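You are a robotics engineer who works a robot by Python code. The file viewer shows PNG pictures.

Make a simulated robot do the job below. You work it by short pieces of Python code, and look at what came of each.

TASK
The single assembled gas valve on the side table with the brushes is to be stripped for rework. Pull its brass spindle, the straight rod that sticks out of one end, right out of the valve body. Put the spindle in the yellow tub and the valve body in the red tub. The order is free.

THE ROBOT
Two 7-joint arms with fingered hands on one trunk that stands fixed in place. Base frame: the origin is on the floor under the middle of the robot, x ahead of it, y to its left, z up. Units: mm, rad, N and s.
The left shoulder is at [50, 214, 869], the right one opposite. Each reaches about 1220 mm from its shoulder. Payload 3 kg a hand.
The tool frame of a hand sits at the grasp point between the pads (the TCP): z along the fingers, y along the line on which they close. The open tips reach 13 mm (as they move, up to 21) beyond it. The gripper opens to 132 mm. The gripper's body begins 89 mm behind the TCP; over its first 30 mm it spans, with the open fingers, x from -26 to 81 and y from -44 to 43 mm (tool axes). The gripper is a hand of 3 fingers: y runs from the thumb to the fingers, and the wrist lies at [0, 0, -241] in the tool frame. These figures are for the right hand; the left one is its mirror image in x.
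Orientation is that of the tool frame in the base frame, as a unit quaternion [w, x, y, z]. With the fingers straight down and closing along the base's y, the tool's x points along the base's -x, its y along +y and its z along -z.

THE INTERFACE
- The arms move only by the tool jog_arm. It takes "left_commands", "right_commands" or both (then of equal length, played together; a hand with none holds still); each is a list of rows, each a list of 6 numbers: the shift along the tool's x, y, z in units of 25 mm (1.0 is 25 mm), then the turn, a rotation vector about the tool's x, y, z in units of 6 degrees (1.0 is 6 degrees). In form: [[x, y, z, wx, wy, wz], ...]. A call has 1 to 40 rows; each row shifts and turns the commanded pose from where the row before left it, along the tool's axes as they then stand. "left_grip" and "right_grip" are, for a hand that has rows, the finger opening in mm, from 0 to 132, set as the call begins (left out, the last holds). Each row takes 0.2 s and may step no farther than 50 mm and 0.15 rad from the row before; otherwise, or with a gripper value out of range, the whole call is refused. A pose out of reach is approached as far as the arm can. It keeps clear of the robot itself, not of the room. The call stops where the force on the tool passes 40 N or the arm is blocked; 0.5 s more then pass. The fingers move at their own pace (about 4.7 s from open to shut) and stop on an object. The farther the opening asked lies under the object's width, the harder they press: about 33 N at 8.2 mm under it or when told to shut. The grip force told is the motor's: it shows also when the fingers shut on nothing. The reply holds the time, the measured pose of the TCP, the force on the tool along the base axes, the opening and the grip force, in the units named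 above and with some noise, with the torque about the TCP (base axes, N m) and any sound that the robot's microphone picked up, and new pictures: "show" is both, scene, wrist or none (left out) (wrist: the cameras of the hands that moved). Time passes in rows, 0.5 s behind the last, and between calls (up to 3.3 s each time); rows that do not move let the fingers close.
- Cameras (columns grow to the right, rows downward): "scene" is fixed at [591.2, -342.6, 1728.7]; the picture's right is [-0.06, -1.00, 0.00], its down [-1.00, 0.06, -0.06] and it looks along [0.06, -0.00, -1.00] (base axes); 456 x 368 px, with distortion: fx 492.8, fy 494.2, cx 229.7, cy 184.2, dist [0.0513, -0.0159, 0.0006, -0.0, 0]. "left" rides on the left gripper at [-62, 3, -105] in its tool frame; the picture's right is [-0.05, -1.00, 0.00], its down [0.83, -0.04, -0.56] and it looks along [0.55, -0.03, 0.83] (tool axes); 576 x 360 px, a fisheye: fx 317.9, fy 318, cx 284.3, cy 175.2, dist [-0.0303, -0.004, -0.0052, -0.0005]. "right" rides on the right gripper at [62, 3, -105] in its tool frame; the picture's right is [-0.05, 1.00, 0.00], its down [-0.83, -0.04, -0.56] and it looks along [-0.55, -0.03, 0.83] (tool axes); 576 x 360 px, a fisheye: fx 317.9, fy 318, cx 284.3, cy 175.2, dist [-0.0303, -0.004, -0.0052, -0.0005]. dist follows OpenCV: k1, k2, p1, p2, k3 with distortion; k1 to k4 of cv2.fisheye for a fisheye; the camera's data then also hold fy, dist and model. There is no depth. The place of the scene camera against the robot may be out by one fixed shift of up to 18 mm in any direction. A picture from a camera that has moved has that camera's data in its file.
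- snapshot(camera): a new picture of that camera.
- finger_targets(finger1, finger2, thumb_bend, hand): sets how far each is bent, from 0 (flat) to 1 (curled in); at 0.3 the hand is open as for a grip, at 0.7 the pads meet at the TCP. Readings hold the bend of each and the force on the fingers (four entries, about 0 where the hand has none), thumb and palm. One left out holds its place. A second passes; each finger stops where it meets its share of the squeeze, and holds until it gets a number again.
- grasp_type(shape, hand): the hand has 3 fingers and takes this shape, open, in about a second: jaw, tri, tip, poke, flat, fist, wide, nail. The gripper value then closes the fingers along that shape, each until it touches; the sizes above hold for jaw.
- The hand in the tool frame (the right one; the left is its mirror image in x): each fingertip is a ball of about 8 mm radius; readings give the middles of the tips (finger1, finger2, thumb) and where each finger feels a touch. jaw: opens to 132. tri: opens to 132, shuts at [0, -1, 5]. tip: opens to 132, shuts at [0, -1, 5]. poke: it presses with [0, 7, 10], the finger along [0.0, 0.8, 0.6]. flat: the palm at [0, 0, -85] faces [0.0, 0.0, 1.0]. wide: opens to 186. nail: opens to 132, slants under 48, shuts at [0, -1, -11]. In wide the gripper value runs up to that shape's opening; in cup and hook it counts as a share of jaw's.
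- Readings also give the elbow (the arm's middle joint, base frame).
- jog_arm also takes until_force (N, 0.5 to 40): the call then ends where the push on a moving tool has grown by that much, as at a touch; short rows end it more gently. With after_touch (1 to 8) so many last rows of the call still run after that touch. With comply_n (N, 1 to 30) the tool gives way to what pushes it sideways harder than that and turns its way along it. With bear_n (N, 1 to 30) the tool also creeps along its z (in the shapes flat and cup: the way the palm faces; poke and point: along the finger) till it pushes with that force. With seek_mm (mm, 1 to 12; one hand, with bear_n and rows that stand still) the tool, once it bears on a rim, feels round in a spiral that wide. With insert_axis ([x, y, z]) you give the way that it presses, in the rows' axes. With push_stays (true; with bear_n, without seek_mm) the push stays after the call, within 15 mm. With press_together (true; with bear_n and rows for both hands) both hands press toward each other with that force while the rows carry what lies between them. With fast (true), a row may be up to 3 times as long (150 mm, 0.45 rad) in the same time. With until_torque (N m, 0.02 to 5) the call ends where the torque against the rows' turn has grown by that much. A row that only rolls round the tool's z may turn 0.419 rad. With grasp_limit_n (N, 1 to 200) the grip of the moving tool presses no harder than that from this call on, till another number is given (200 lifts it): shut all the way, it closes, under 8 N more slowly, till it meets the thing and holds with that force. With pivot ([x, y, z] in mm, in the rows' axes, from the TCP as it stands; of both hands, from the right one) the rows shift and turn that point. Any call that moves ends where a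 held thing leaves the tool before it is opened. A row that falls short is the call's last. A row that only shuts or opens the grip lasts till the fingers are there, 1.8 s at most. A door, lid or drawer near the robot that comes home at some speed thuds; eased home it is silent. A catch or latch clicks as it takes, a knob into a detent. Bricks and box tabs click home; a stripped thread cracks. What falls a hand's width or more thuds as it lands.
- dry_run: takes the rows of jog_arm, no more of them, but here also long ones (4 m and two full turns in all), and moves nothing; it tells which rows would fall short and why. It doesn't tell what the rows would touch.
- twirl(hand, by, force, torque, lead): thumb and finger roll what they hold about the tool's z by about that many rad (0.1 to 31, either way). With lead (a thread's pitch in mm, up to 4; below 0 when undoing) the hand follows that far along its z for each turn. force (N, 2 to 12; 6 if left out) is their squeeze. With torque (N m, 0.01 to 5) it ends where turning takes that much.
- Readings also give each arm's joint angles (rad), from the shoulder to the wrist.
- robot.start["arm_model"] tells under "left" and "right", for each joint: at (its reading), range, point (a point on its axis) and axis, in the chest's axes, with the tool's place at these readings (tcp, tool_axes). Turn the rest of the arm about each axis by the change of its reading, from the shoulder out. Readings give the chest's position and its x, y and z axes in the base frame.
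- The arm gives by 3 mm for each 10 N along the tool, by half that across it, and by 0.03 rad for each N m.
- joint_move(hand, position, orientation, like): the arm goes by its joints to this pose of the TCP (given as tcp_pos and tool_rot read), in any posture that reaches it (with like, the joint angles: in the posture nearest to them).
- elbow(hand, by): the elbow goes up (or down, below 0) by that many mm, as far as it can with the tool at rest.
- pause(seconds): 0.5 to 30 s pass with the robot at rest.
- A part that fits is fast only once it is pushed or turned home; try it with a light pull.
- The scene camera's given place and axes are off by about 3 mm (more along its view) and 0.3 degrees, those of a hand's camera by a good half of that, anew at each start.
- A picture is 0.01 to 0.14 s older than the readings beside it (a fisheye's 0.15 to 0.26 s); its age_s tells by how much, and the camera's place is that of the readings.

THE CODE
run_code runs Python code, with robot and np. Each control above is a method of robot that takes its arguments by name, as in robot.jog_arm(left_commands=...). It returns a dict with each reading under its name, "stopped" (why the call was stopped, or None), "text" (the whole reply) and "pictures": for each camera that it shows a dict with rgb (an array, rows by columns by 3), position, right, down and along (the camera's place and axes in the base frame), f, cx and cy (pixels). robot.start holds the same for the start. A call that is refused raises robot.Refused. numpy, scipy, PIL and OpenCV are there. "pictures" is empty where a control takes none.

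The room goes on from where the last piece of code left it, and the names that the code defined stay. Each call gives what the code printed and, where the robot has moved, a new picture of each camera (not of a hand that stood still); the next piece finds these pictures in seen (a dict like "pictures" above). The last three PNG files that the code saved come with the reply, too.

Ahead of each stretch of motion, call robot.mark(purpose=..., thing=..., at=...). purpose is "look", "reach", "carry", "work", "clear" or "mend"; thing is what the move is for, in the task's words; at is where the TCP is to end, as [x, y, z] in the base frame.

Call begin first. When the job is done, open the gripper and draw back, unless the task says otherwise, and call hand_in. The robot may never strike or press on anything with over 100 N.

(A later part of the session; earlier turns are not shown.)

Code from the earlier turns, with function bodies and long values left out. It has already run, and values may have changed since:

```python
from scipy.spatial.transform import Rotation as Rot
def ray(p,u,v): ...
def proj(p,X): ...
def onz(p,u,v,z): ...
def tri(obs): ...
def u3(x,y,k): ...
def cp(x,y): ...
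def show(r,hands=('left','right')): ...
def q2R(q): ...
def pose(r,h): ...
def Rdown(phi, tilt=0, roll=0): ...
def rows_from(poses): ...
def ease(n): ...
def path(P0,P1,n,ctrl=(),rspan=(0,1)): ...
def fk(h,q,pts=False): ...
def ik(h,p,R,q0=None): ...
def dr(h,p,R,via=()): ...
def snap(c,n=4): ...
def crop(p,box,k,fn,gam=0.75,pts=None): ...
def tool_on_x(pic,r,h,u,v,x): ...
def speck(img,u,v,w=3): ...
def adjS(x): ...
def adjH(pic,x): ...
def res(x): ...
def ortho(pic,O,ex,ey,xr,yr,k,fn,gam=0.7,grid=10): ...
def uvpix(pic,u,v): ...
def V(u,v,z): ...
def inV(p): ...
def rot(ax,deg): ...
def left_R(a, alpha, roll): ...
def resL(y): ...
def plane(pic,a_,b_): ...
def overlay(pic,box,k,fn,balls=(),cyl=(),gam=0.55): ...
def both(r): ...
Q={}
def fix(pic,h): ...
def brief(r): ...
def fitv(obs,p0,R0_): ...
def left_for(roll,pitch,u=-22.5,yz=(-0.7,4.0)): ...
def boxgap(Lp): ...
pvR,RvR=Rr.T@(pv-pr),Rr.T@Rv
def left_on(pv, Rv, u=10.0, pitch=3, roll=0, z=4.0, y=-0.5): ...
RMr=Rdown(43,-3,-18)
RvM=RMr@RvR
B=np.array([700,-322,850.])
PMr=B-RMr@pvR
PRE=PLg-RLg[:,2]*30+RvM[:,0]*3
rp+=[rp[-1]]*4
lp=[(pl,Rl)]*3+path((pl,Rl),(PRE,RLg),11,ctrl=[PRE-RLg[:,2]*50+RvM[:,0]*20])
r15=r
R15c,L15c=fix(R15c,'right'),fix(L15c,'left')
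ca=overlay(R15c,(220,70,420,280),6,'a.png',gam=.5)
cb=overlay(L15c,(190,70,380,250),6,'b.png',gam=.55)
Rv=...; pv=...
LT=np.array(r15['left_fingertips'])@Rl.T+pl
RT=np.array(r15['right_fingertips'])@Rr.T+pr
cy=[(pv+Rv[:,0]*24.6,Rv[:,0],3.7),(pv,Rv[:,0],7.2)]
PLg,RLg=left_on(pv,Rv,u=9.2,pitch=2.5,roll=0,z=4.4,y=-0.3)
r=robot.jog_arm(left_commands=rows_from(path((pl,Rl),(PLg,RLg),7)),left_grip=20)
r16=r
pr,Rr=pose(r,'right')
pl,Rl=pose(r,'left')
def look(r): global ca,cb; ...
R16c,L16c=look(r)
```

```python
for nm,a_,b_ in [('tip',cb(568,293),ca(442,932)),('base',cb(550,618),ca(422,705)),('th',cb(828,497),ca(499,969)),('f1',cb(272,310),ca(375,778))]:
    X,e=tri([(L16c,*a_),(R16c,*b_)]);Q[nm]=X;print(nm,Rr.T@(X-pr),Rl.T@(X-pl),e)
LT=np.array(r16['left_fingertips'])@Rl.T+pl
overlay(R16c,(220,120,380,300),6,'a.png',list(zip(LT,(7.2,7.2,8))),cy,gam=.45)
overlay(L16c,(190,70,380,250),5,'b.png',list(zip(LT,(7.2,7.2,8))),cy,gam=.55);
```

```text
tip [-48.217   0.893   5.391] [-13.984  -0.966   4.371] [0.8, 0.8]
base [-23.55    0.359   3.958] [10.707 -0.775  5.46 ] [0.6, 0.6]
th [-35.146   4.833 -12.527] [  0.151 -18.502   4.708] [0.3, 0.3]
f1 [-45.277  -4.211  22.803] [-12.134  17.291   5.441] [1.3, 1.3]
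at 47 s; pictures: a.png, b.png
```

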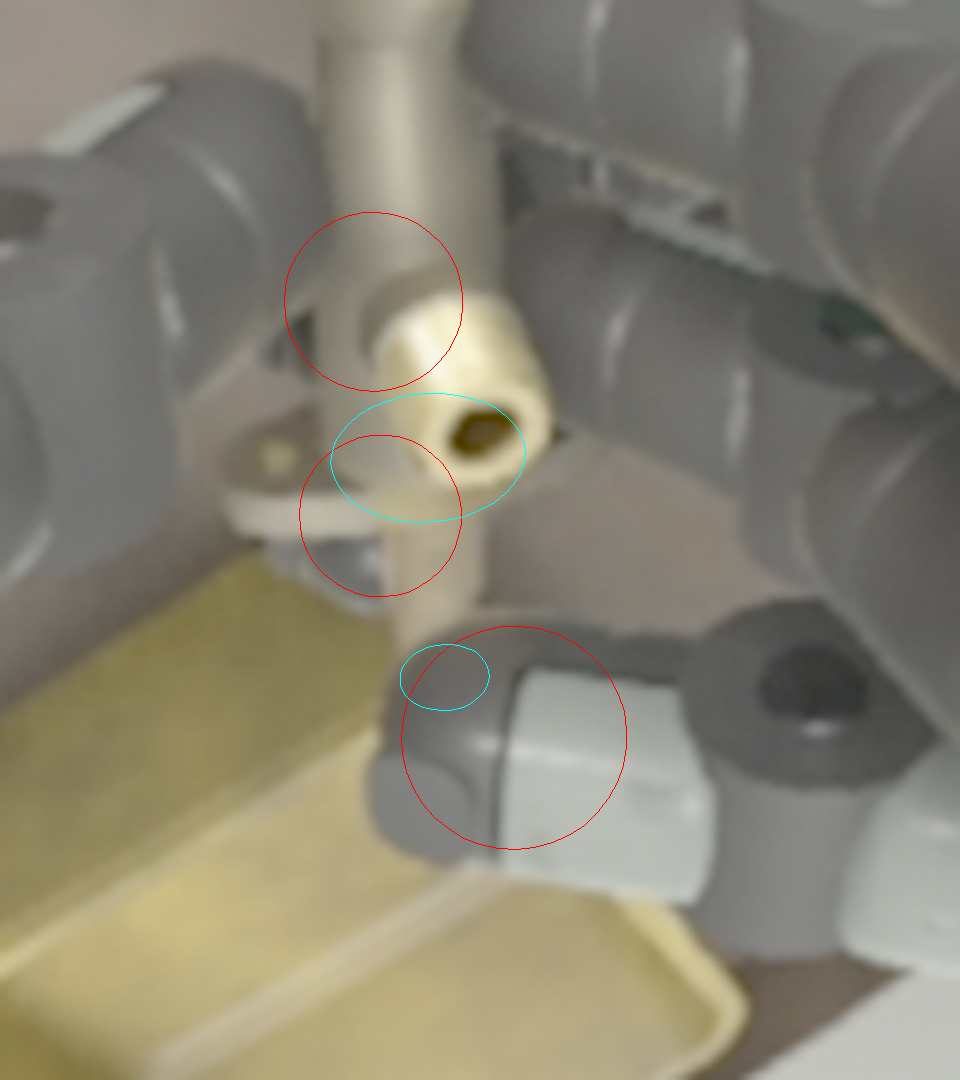

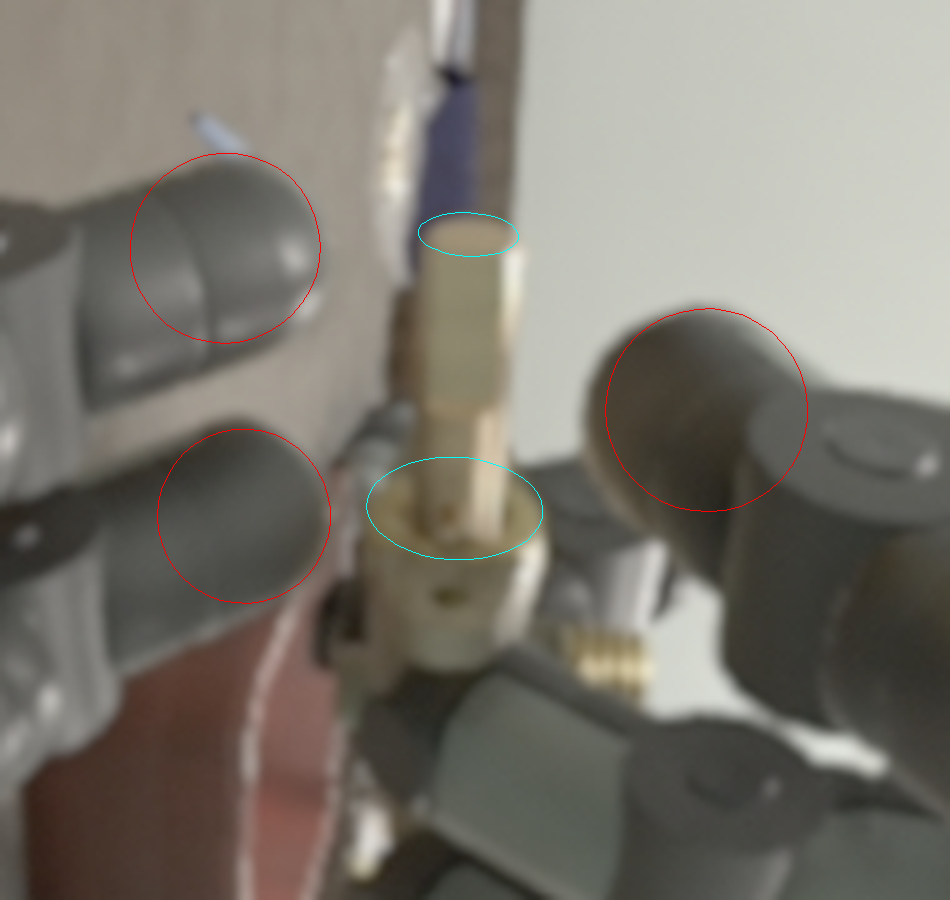

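```python
r=robot.jog_arm(left_commands=[[1.3/25,0,0,0,0,0]]+[[0]*6]*8,left_grip=0,grasp_limit_n=7);last=r;r17=r
brief(r);print(Rl.T@(np.array(r['left_tcp_pos'])-pl))
R17c,L17c=look(r)
```

```text
t 48.6 stopped None
left {'tcp_pos': [703.9, -312.2, 848.2], 'contact_force': [1.1, 0.5, 0.5], 'mean force': [-0.01, 0.18, 0.14], 'moment': [0.04, 0.0, 0.0], 'opening': 4.1, 'finger_force': 7.0, 'bend': [0.7, 0.67, 0.69], 'finger forces': [3.5, 4.0, 0.0, 0.1, 7.4, 0.0], 'fingertips': [[-12.8, 9.5, 5.2], [12.1, 12.0, 5.8], [0.5, -10.8, 5.0]], 'touch': [[-10.6, 3.2, 4.1], [11.4, 6.8, 3.8], [0.3, -3.3, 3.8]]}
right {'tcp_pos': [683.1, -338.6, 852.7], 'contact_force': [-0.4, -0.3, -0.2], 'mean force': [-0.26, -0.05, -0.53], 'moment': [-0.01, 0.04, 0.02], 'opening': 8.6, 'finger_force': 17.5, 'bend': [0.68, 0.67, 0.68], 'finger forces': [7.6, 10.2, 0.0, 0.0, 17.9, 0.1], 'fingertips': [[11.8, 10.9, 5.4], [-12.0, 11.7, 4.9], [-0.4, -11.1, 4.9]], 'touch': [[14.2, 5.8, 4.1], [-12.1, 6.8, 4.5], [-0.2, -5.7, 4.4]]}
[1.179 1.195 1.454]
at 49 s; pictures: scene, left, a.png, b.png
```

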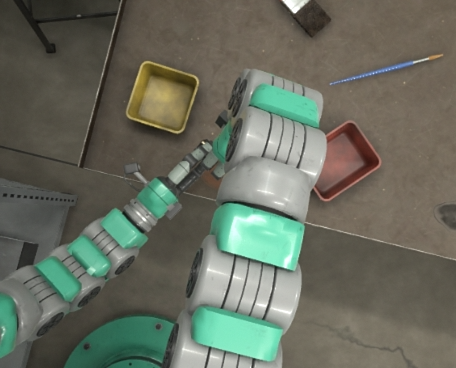

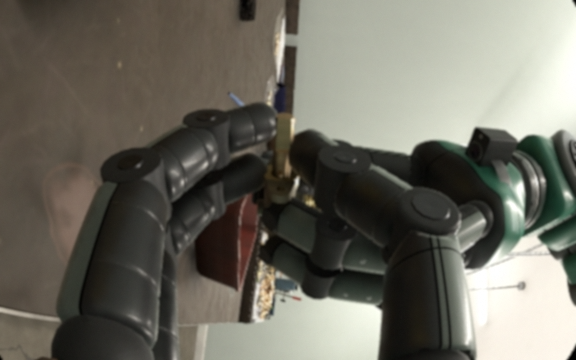

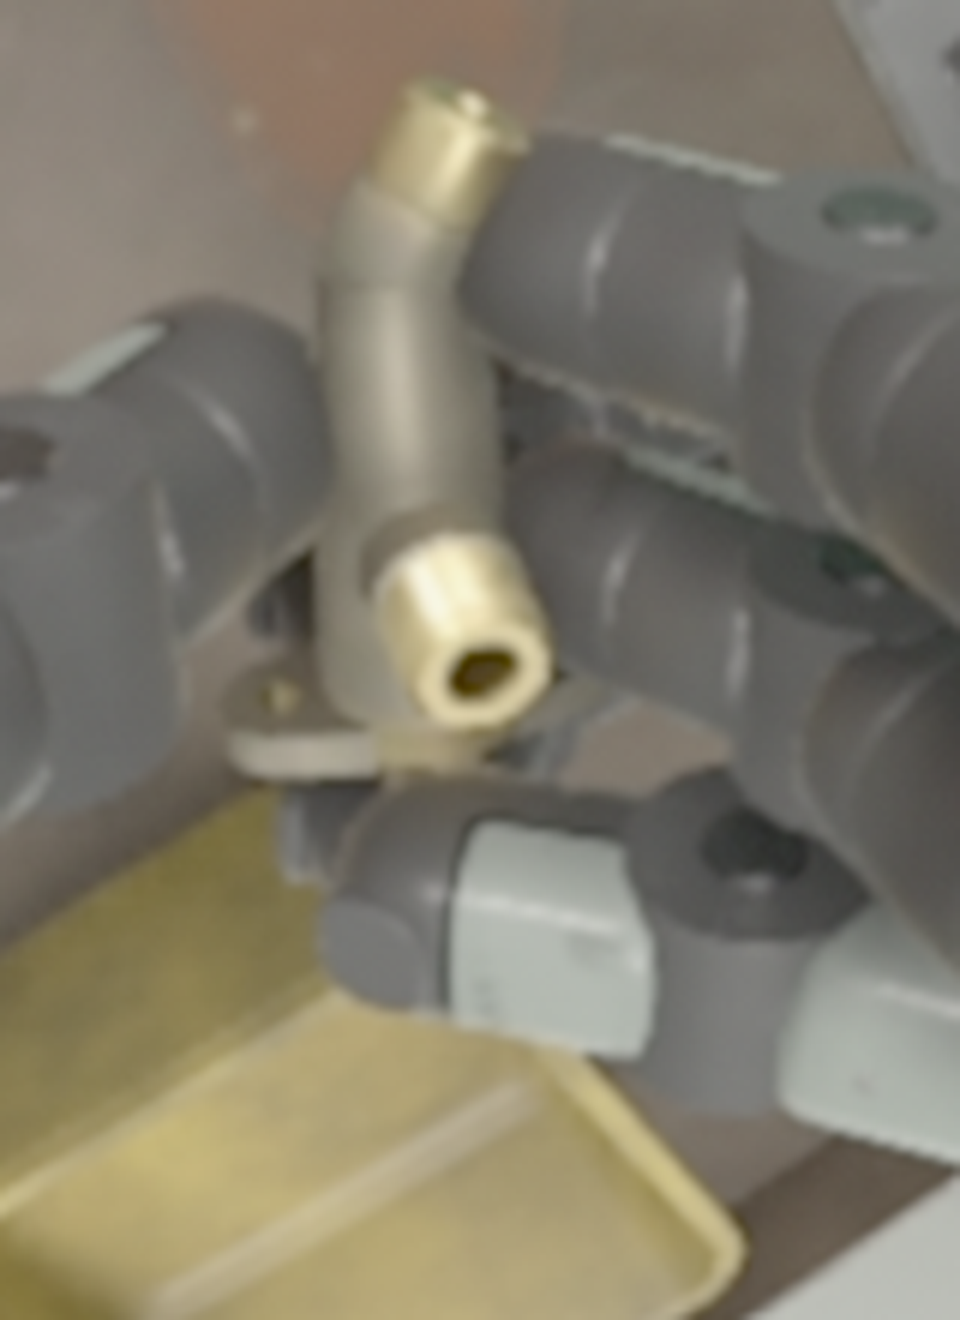

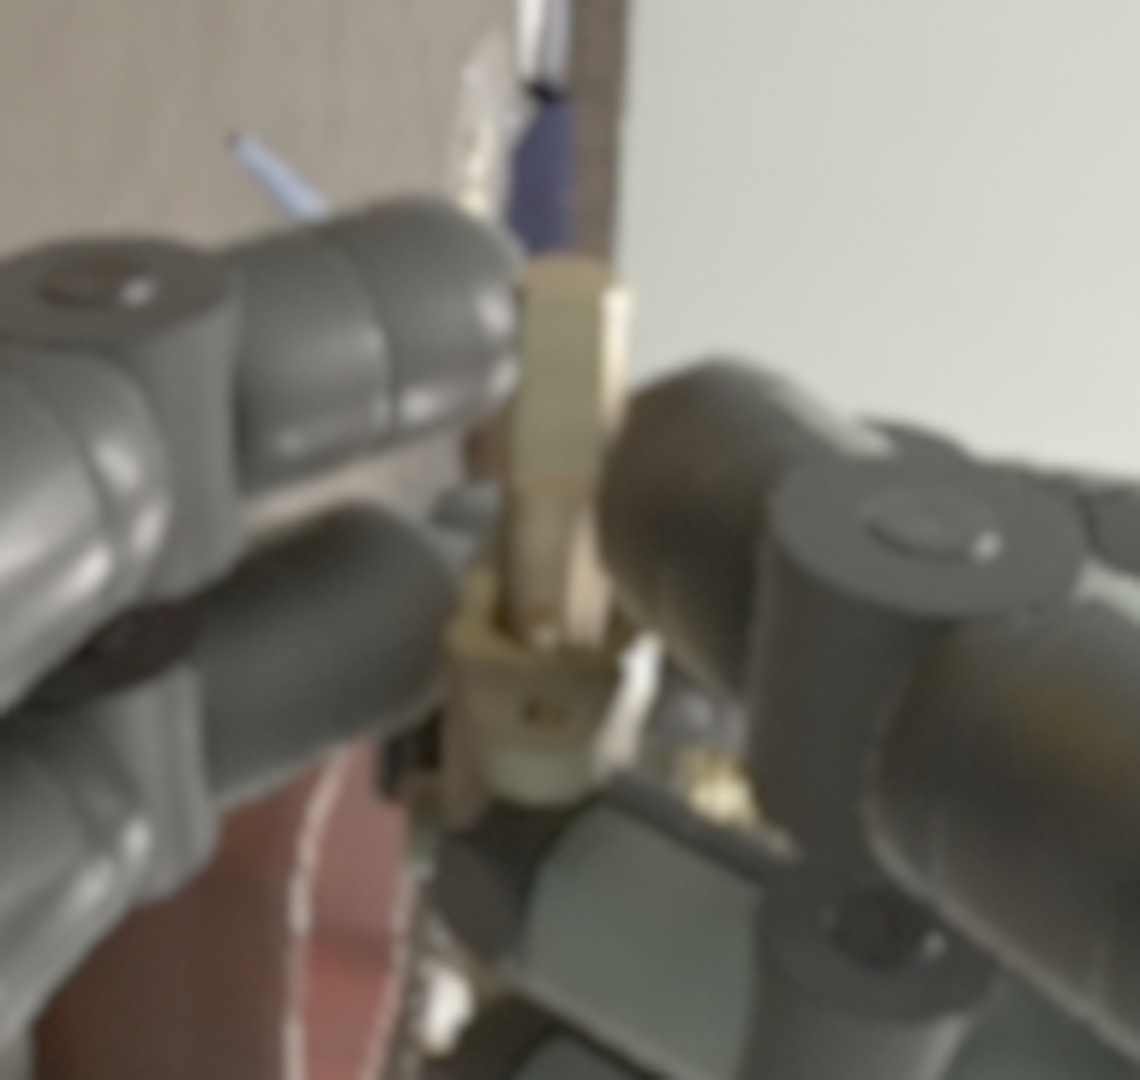

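```python
pl,Rl=pose(last,'left');a=Rr@np.array([-0.998,0.02,0.055]);a/=np.linalg.norm(a)
robot.mark(purpose='work',thing='brass spindle',at=[float(v) for v in pl+a*25])
r=robot.jog_arm(left_commands=[[0]*6]*3,left_grip=0,grasp_limit_n=18);last=r;r18=r
brief(r)
R18c,L18c=look(r)
```

```text
t 49.4 stopped None
left {'tcp_pos': [704.1, -312.4, 848.3], 'contact_force': [-0.6, -0.7, 0.1], 'mean force': [0.44, -0.27, -0.25], 'moment': [0.02, -0.04, -0.02], 'opening': 4.0, 'finger_force': 18.0, 'bend': [0.7, 0.67, 0.69], 'finger forces': [8.0, 8.5, 0.0, 0.0, 17.2, 0.0], 'fingertips': [[-12.8, 9.5, 5.2], [12.1, 12.0, 5.8], [-0.1, -10.9, 4.2]], 'touch': [[-10.9, 3.6, 3.9], [10.8, 7.4, 3.6], [-0.1, -3.6, 3.7]]}
right {'tcp_pos': [683.0, -338.5, 852.6], 'contact_force': [-0.9, 0.4, -1.6], 'mean force': [-0.36, 0.21, -0.45], 'moment': [-0.02, 0.03, 0.05], 'opening': 8.6, 'finger_force': 18.1, 'bend': [0.68, 0.67, 0.68], 'finger forces': [7.6, 10.1, 0.0, 0.1, 17.7, 0.0], 'fingertips': [[11.8, 10.9, 5.4], [-12.0, 11.7, 4.9], [-0.4, -11.1, 4.9]], 'touch': [[14.1, 5.8, 4.4], [-11.6, 7.4, 5.7], [0.3, -5.8, 4.2]]}
at 49 s; pictures: scene, a.png, b.png
```

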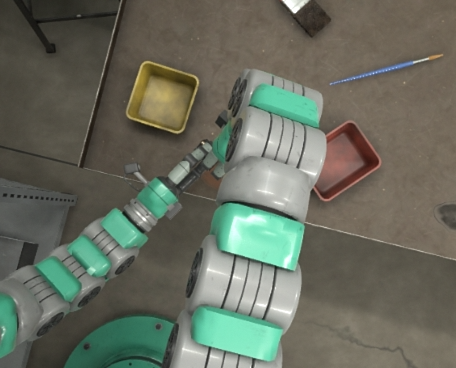

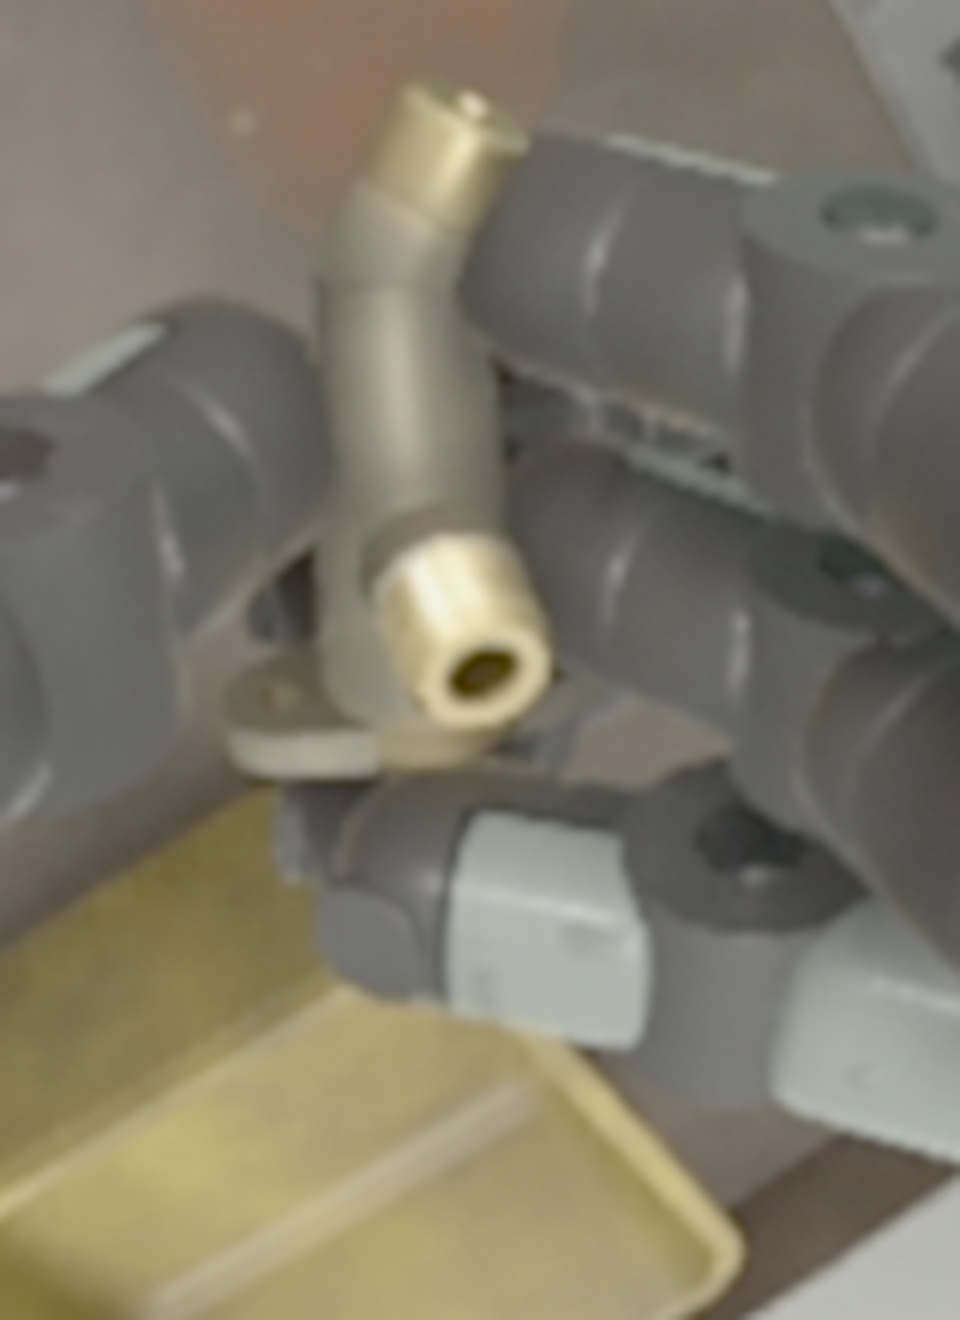

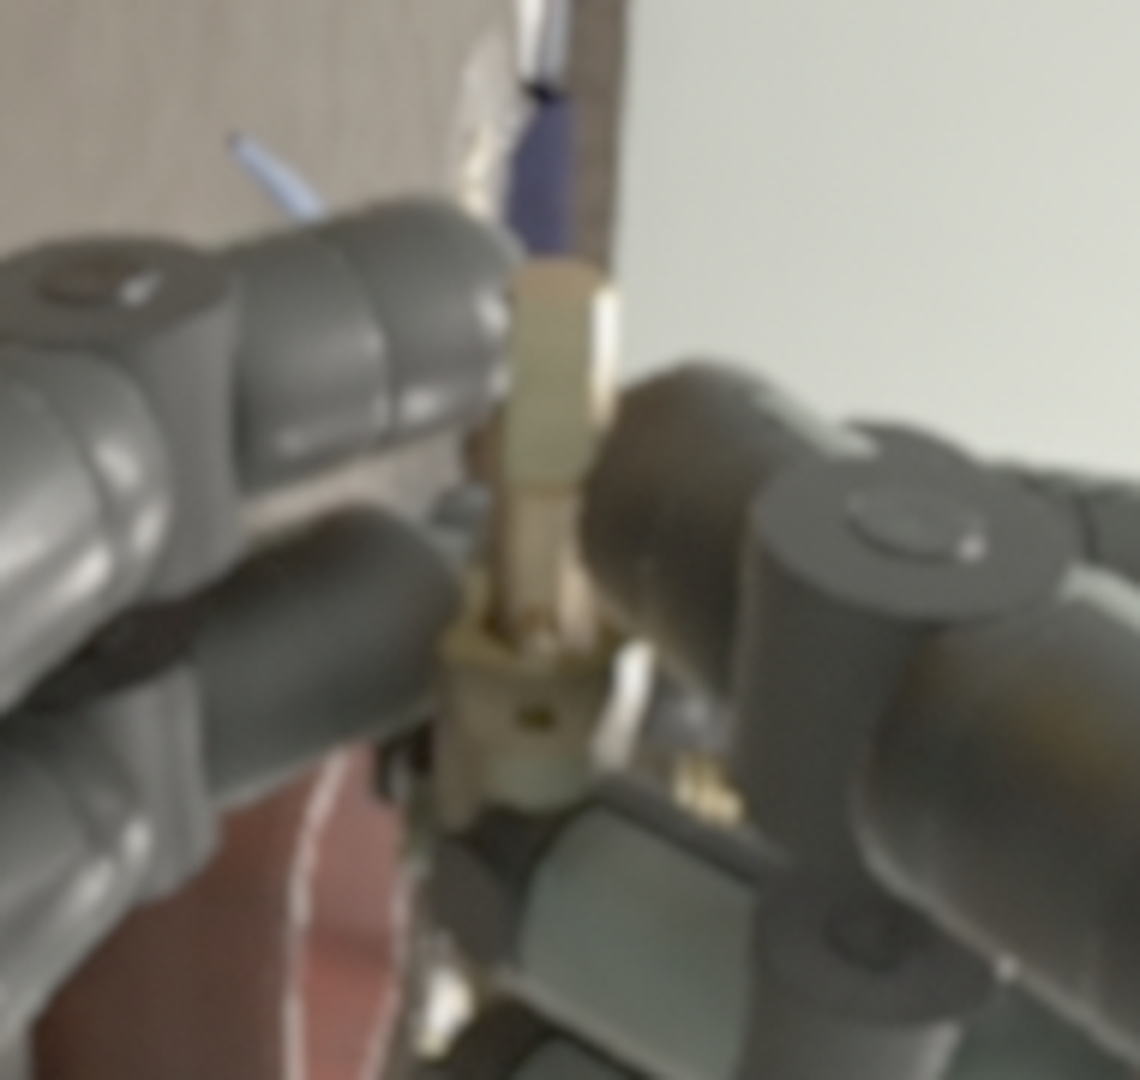

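```python
pl,Rl=pose(last,'left');aL=Rl.T@a;print(aL)
r=robot.jog_arm(left_commands=[[*(aL*0.75/25),0,0,0]]*9,until_force=22);last=r;r19=r
brief(r);print(Rl.T@(np.array(r['left_tcp_pos'])-pl),'F left tool',Rl.T@r['left_contact_force'],Rl.T@r['right_contact_force'])
R19c,L19c=look(r)
```

```text
[-0.999 -0.01  -0.042]
t 51.4 stopped None
left {'tcp_pos': [706.8, -309.1, 849.2], 'contact_force': [-4.1, -3.7, 1.1], 'mean force': None, 'moment': [-0.06, -0.01, -0.02], 'opening': 4.6, 'finger_force': 18.4, 'bend': [0.7, 0.68, 0.69], 'finger forces': [8.4, 8.4, 0.0, 0.0, 18.1, 0.0], 'fingertips': [[-12.8, 9.5, 5.2], [12.1, 12.0, 5.8], [-0.1, -10.9, 4.2]], 'touch': [[-11.4, 3.9, 4.0], [11.1, 7.4, 4.3], [-1.2, -4.0, 4.5]]}
right {'tcp_pos': [684.9, -337.8, 852.9], 'contact_force': [4.0, 3.1, -1.2], 'mean force': None, 'moment': [-0.02, -0.01, 0.0], 'opening': 8.6, 'finger_force': 25.8, 'bend': [0.69, 0.68, 0.68], 'finger forces': [11.4, 12.6, 0.1, 0.0, 23.9, 0.0], 'fingertips': [[11.8, 10.9, 5.4], [-12.0, 11.7, 4.9], [-0.4, -11.1, 4.9]], 'touch': [[13.0, 5.8, 3.1], [-12.1, 6.3, 4.9], [-0.1, -5.9, 3.4]]}
[-4.197 -0.909 -0.74 ] F left tool [ 5.541 -1.003 -0.071] [-5.068  1.076  0.46 ]
at 51 s; pictures: scene, a.png, b.png
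```

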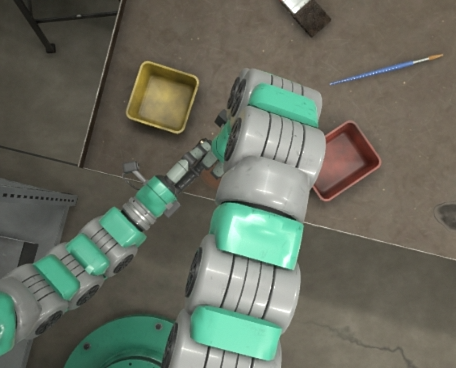

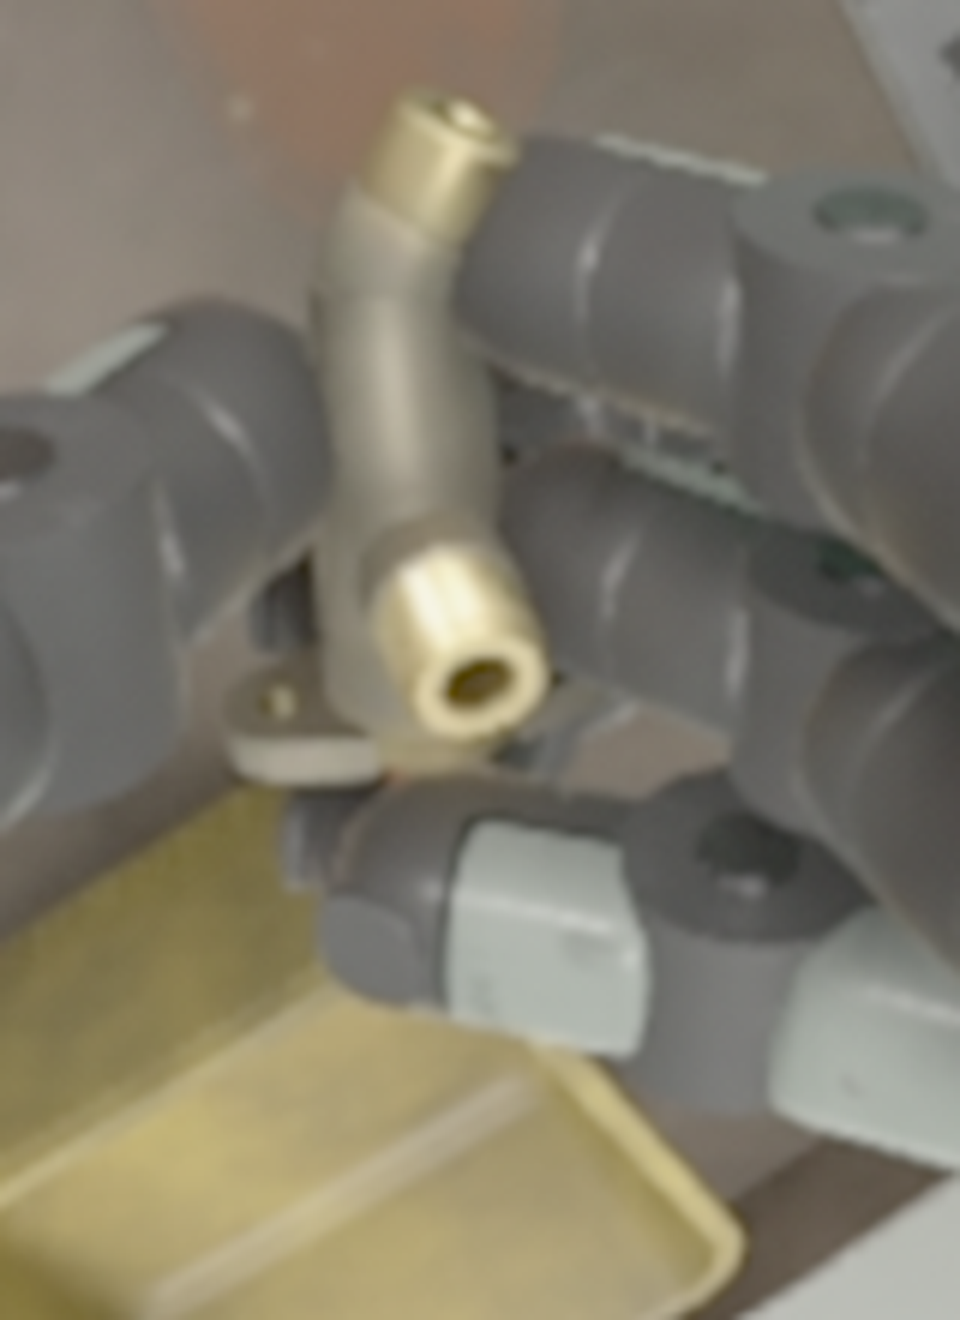

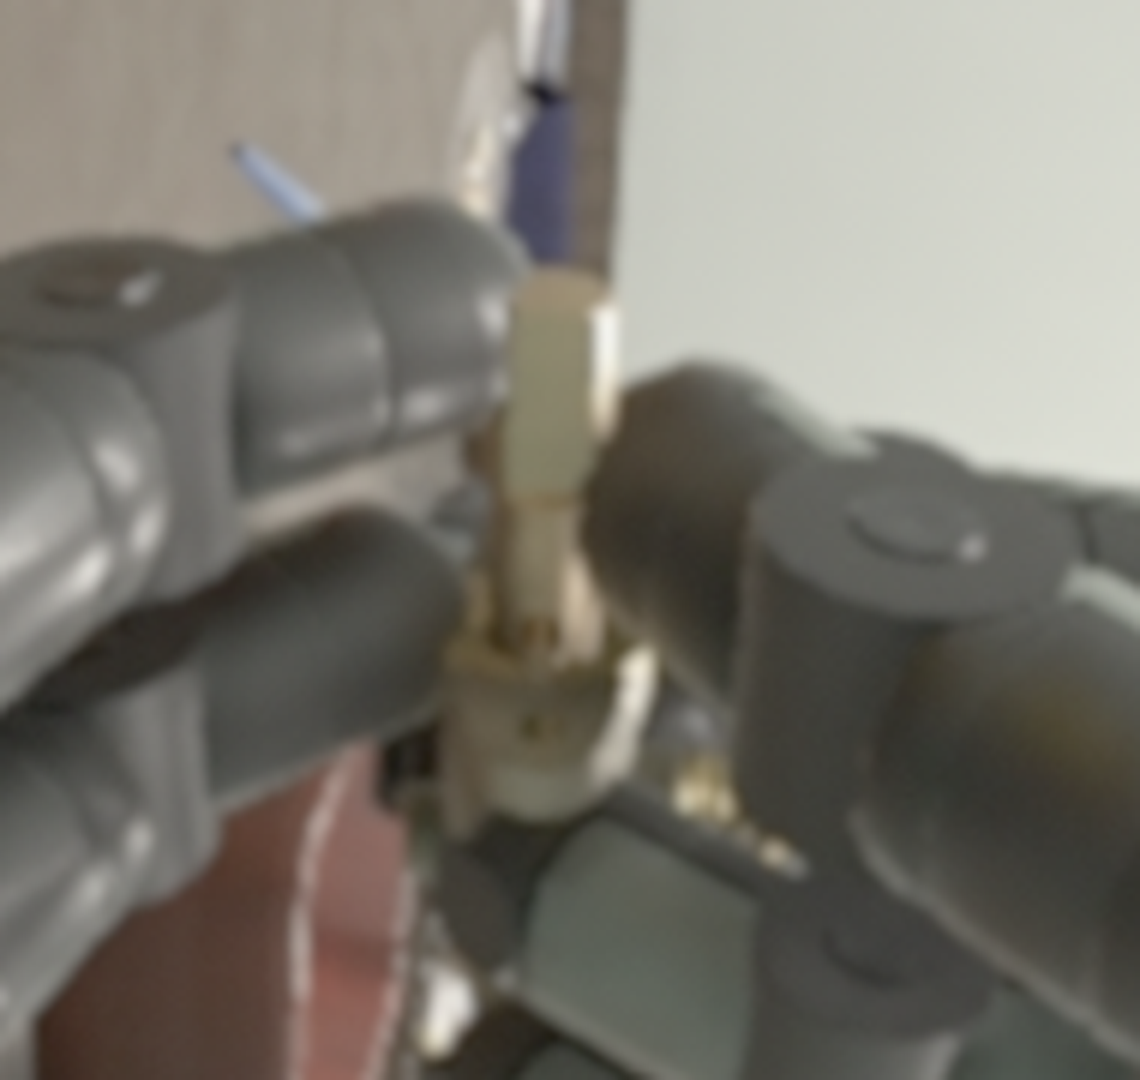

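```python
r=robot.jog_arm(left_commands=[[0]*6]*2,right_commands=[[0]*6]*2,grasp_limit_n=30);last=r;r20=r
brief(r);print('F left tool',Rl.T@r['left_mean force'],Rl.T@r['right_mean force'])
R20c,L20c=look(r)
```

```text
t 52.0 stopped None
left {'tcp_pos': [706.9, -309.1, 849.2], 'contact_force': [-4.4, -3.2, 0.9], 'mean force': [-4.16, -4.2, 1.15], 'moment': [-0.06, 0.01, -0.06], 'opening': 4.6, 'finger_force': 30.2, 'bend': [0.7, 0.68, 0.69], 'finger forces': [12.7, 13.9, 0.0, 0.1, 27.6, 0.0], 'fingertips': [[-12.0, 8.6, 4.3], [12.1, 12.0, 5.8], [0.0, -8.9, 2.6]], 'touch': [[-11.2, 4.0, 1.8], [11.0, 7.1, 4.2], [0.2, -3.2, 3.9]]}
right {'tcp_pos': [684.8, -337.8, 852.9], 'contact_force': [3.9, 4.5, -1.6], 'mean force': [4.15, 4.3, -1.4], 'moment': [0.03, 0.03, 0.0], 'opening': 8.6, 'finger_force': 30.8, 'bend': [0.69, 0.68, 0.68], 'finger forces': [12.9, 15.5, 0.0, 0.0, 27.9, 0.0], 'fingertips': [[13.0, 9.5, 4.5], [-12.0, 11.7, 4.9], [-0.4, -11.1, 4.9]], 'touch': [[12.9, 6.2, 3.5], [-11.8, 7.1, 4.9], [0.3, -5.9, 3.4]]}
F left tool [ 5.92  -1.076  0.256] [-5.983  1.331 -0.314]
at 52 s; pictures: scene, a.png, b.png
```

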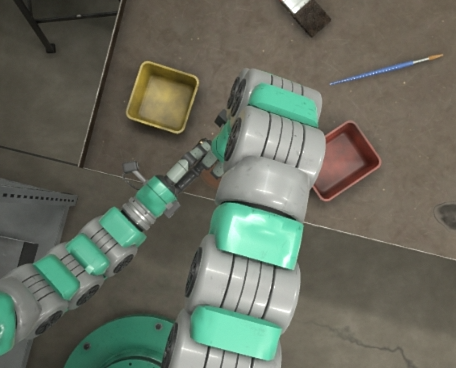

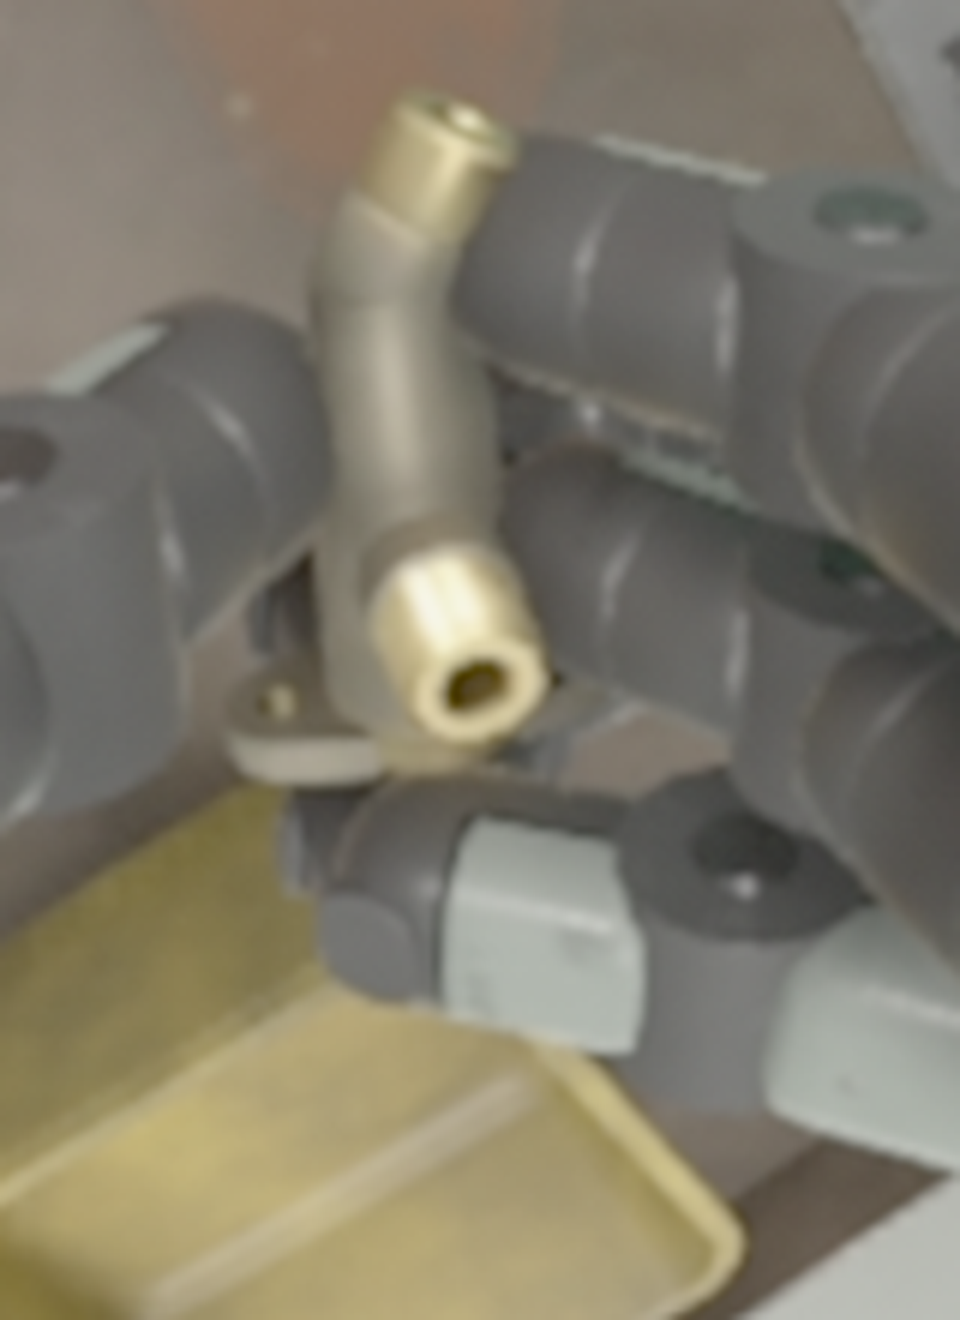

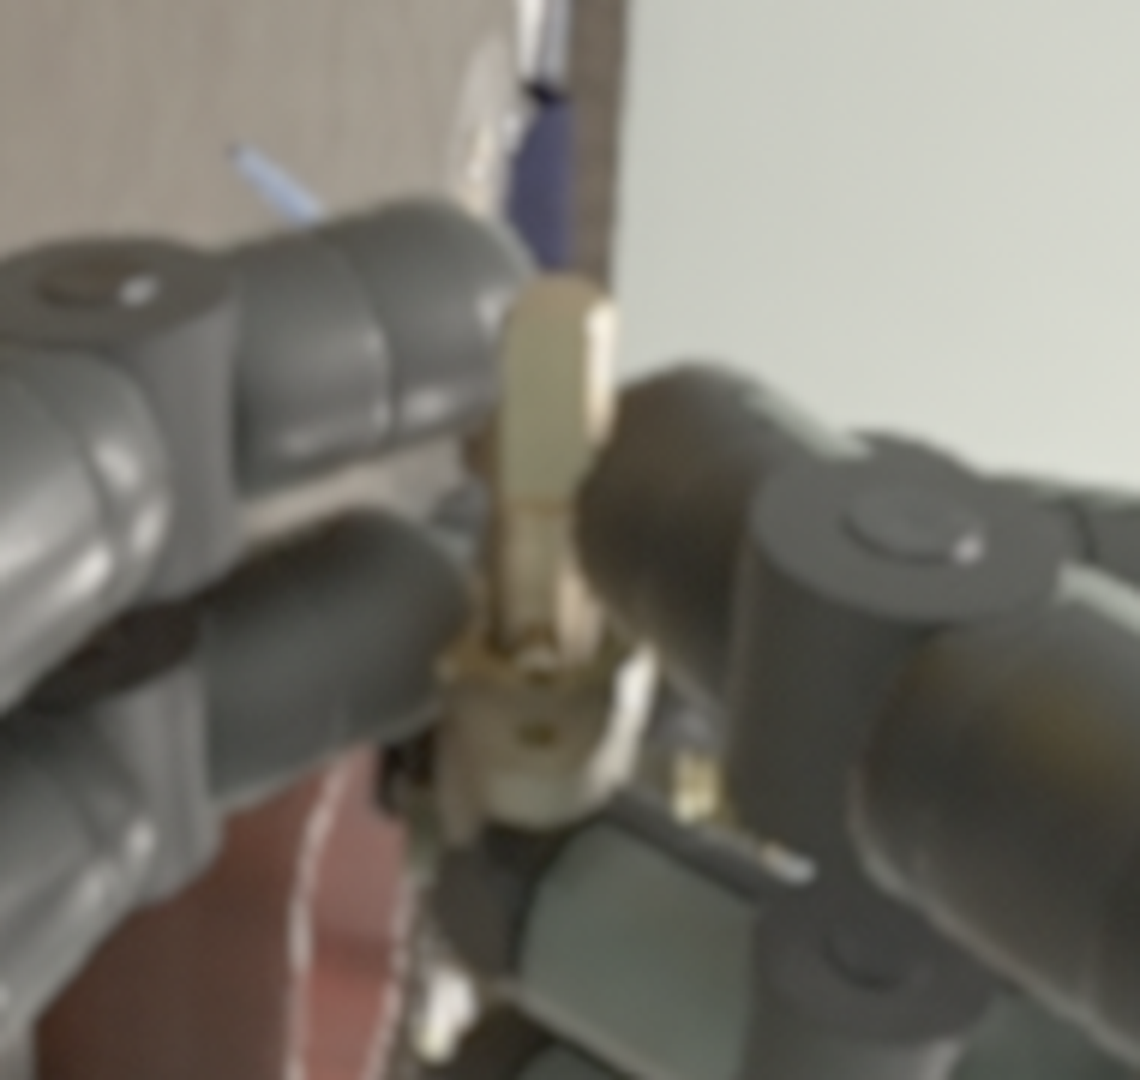

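```python
aR=Rr.T@a
r=robot.jog_arm(left_commands=[[*(aL*0.9/25),0,0,0]]*7,right_commands=[[*(-aR*0.9/25),0,0,0]]*7,until_force=20);last=r;r21=r
brief(r);print('F left tool',Rl.T@r['left_contact_force'],Rl.T@r['right_contact_force'])
def sep(r): return Rl.T@(np.array(r['left_tcp_pos'])-r['right_tcp_pos']-np.array(r18['left_tcp_pos'])+r18['right_tcp_pos'])
print(sep(r))
R21c,L21c=look(r)
```

```text
t 53.9 stopped None
left {'tcp_pos': [714.5, -305.2, 848.0], 'contact_force': [2.9, -3.7, 0.0], 'mean force': None, 'moment': [0.01, -0.02, 0.07], 'opening': 0.0, 'finger_force': 29.8, 'bend': [0.74, 0.73, 0.75], 'finger forces': [0.0, 0.1, 0.0, 0.1, 0.0, 0.0], 'fingertips': [[-12.0, 0.7, 1.9], [12.1, 3.0, 2.3], [-0.2, 0.9, 0.3]], 'touch': None}
right {'tcp_pos': [678.8, -343.8, 852.7], 'contact_force': [-2.1, 4.9, 0.4], 'mean force': None, 'moment': [0.06, 0.01, 0.23], 'opening': 8.7, 'finger_force': 29.6, 'bend': [0.7, 0.65, 0.68], 'finger forces': [11.7, 20.8, 0.1, 0.1, 26.5, 0.0], 'fingertips': [[11.2, 8.9, 4.0], [-12.0, 16.0, 6.5], [0.2, -9.7, 3.5]], 'touch': [[12.8, 4.9, 3.4], [-13.1, 11.5, 5.9], [-0.6, -4.6, 4.2]]}
F left tool [ 0.31  -0.416  4.672] [-1.699  0.026 -5.069]
[-19.219   0.031   0.441]
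at 54 s; pictures: scene, right, left, a.png, b.png
```

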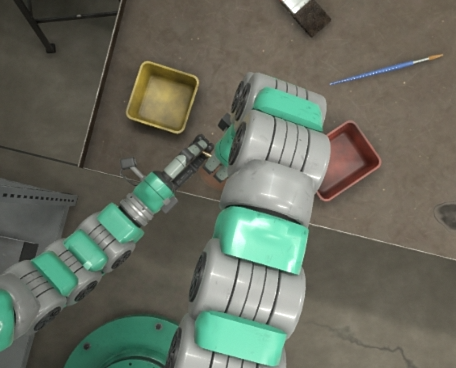

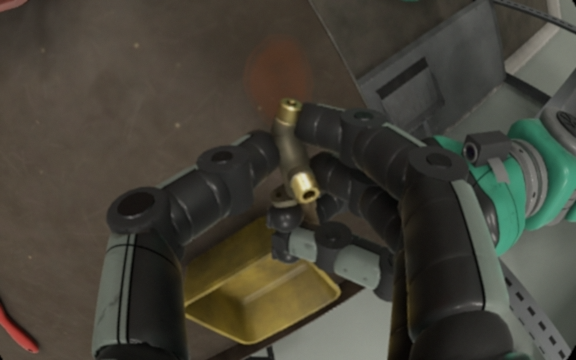

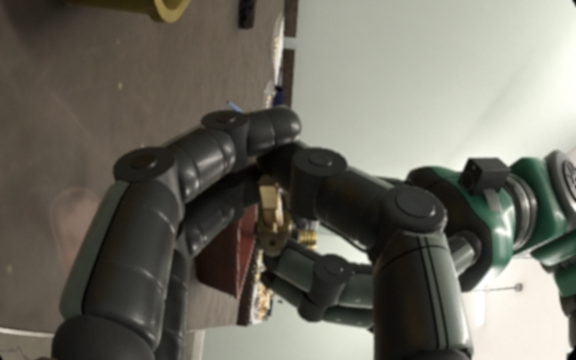

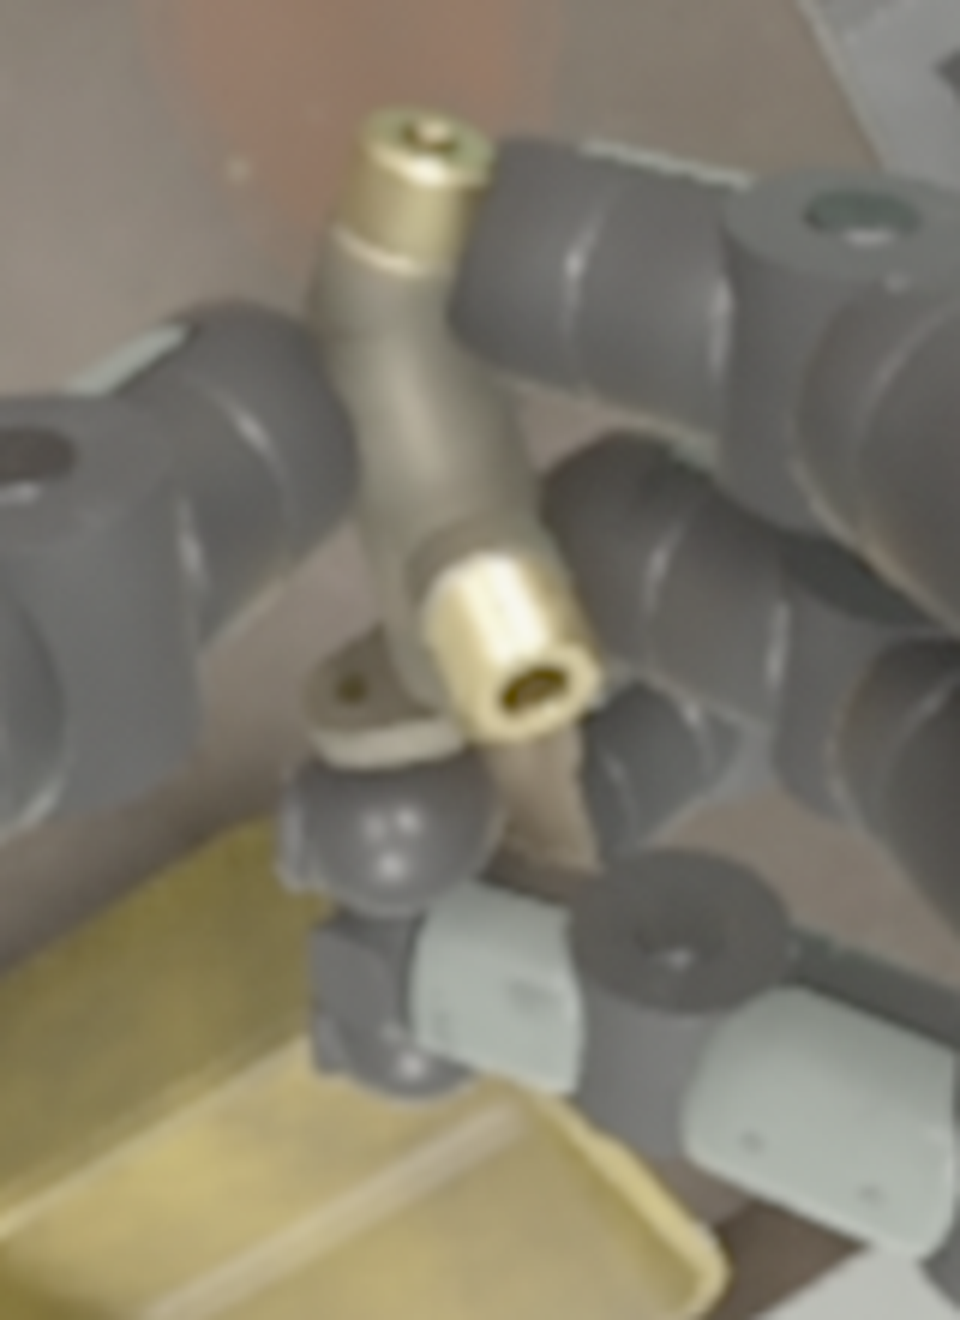

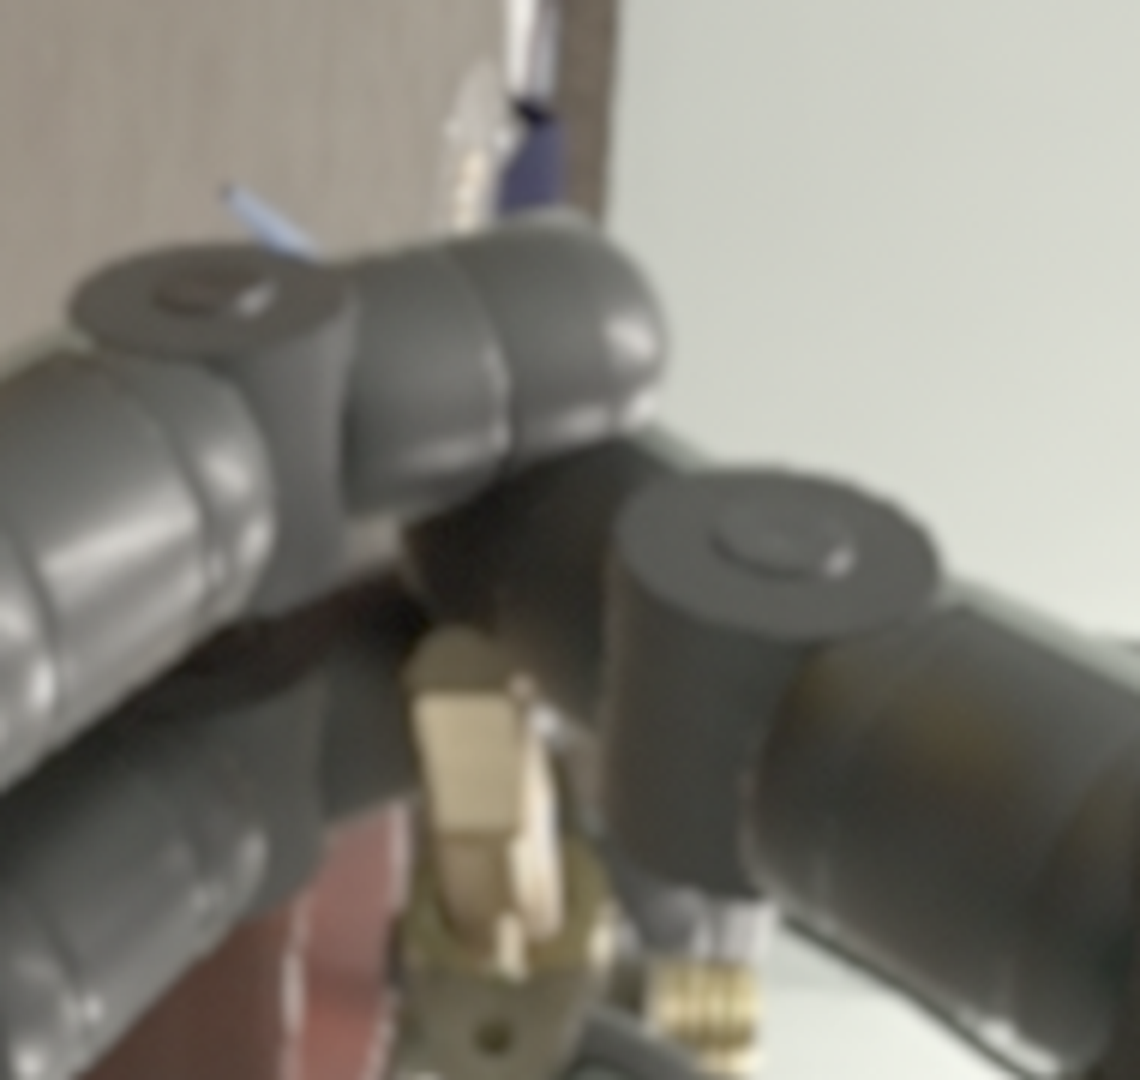

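```python
robot.mark(purpose='mend',thing='brass spindle',at=[float(v) for v in last['left_tcp_pos']])
r=robot.jog_arm(left_commands=[[0]*6]*7,left_grip=22);last=r;r22=r
brief(r)
R22c,L22c=look(r)
cb=overlay(L22c,(190,90,380,280),6,'b.png',gam=.55)
```

```text
t 56.5 stopped None
left {'tcp_pos': [714.6, -305.3, 847.9], 'contact_force': [-0.2, -0.9, 0.3], 'mean force': [0.68, -0.37, -0.23], 'moment': [0.0, 0.0, 0.01], 'opening': 22.9, 'finger_force': 0.1, 'bend': [0.63, 0.63, 0.63], 'finger forces': [0.1, 0.0, 0.0, 0.1, 0.0, 0.0], 'fingertips': [[-11.8, 19.5, 5.9], [12.0, 19.0, 5.4], [-0.1, -19.4, 3.7]], 'touch': None}
right {'tcp_pos': [677.5, -344.5, 852.8], 'contact_force': [-0.3, 0.3, -0.6], 'mean force': [-0.61, 0.56, -0.44], 'moment': [-0.03, 0.03, 0.0], 'opening': 8.1, 'finger_force': 21.0, 'bend': [0.69, 0.68, 0.68], 'finger forces': [7.9, 12.2, 0.0, 0.1, 19.8, 0.0], 'fingertips': [[11.7, 10.2, 4.4], [-11.8, 12.5, 3.7], [-0.4, -12.3, 4.4]], 'touch': [[13.7, 5.8, 4.2], [-12.3, 7.0, 5.2], [0.1, -6.4, 3.3]]}
at 57 s; pictures: scene, left, a.png, b.png
```

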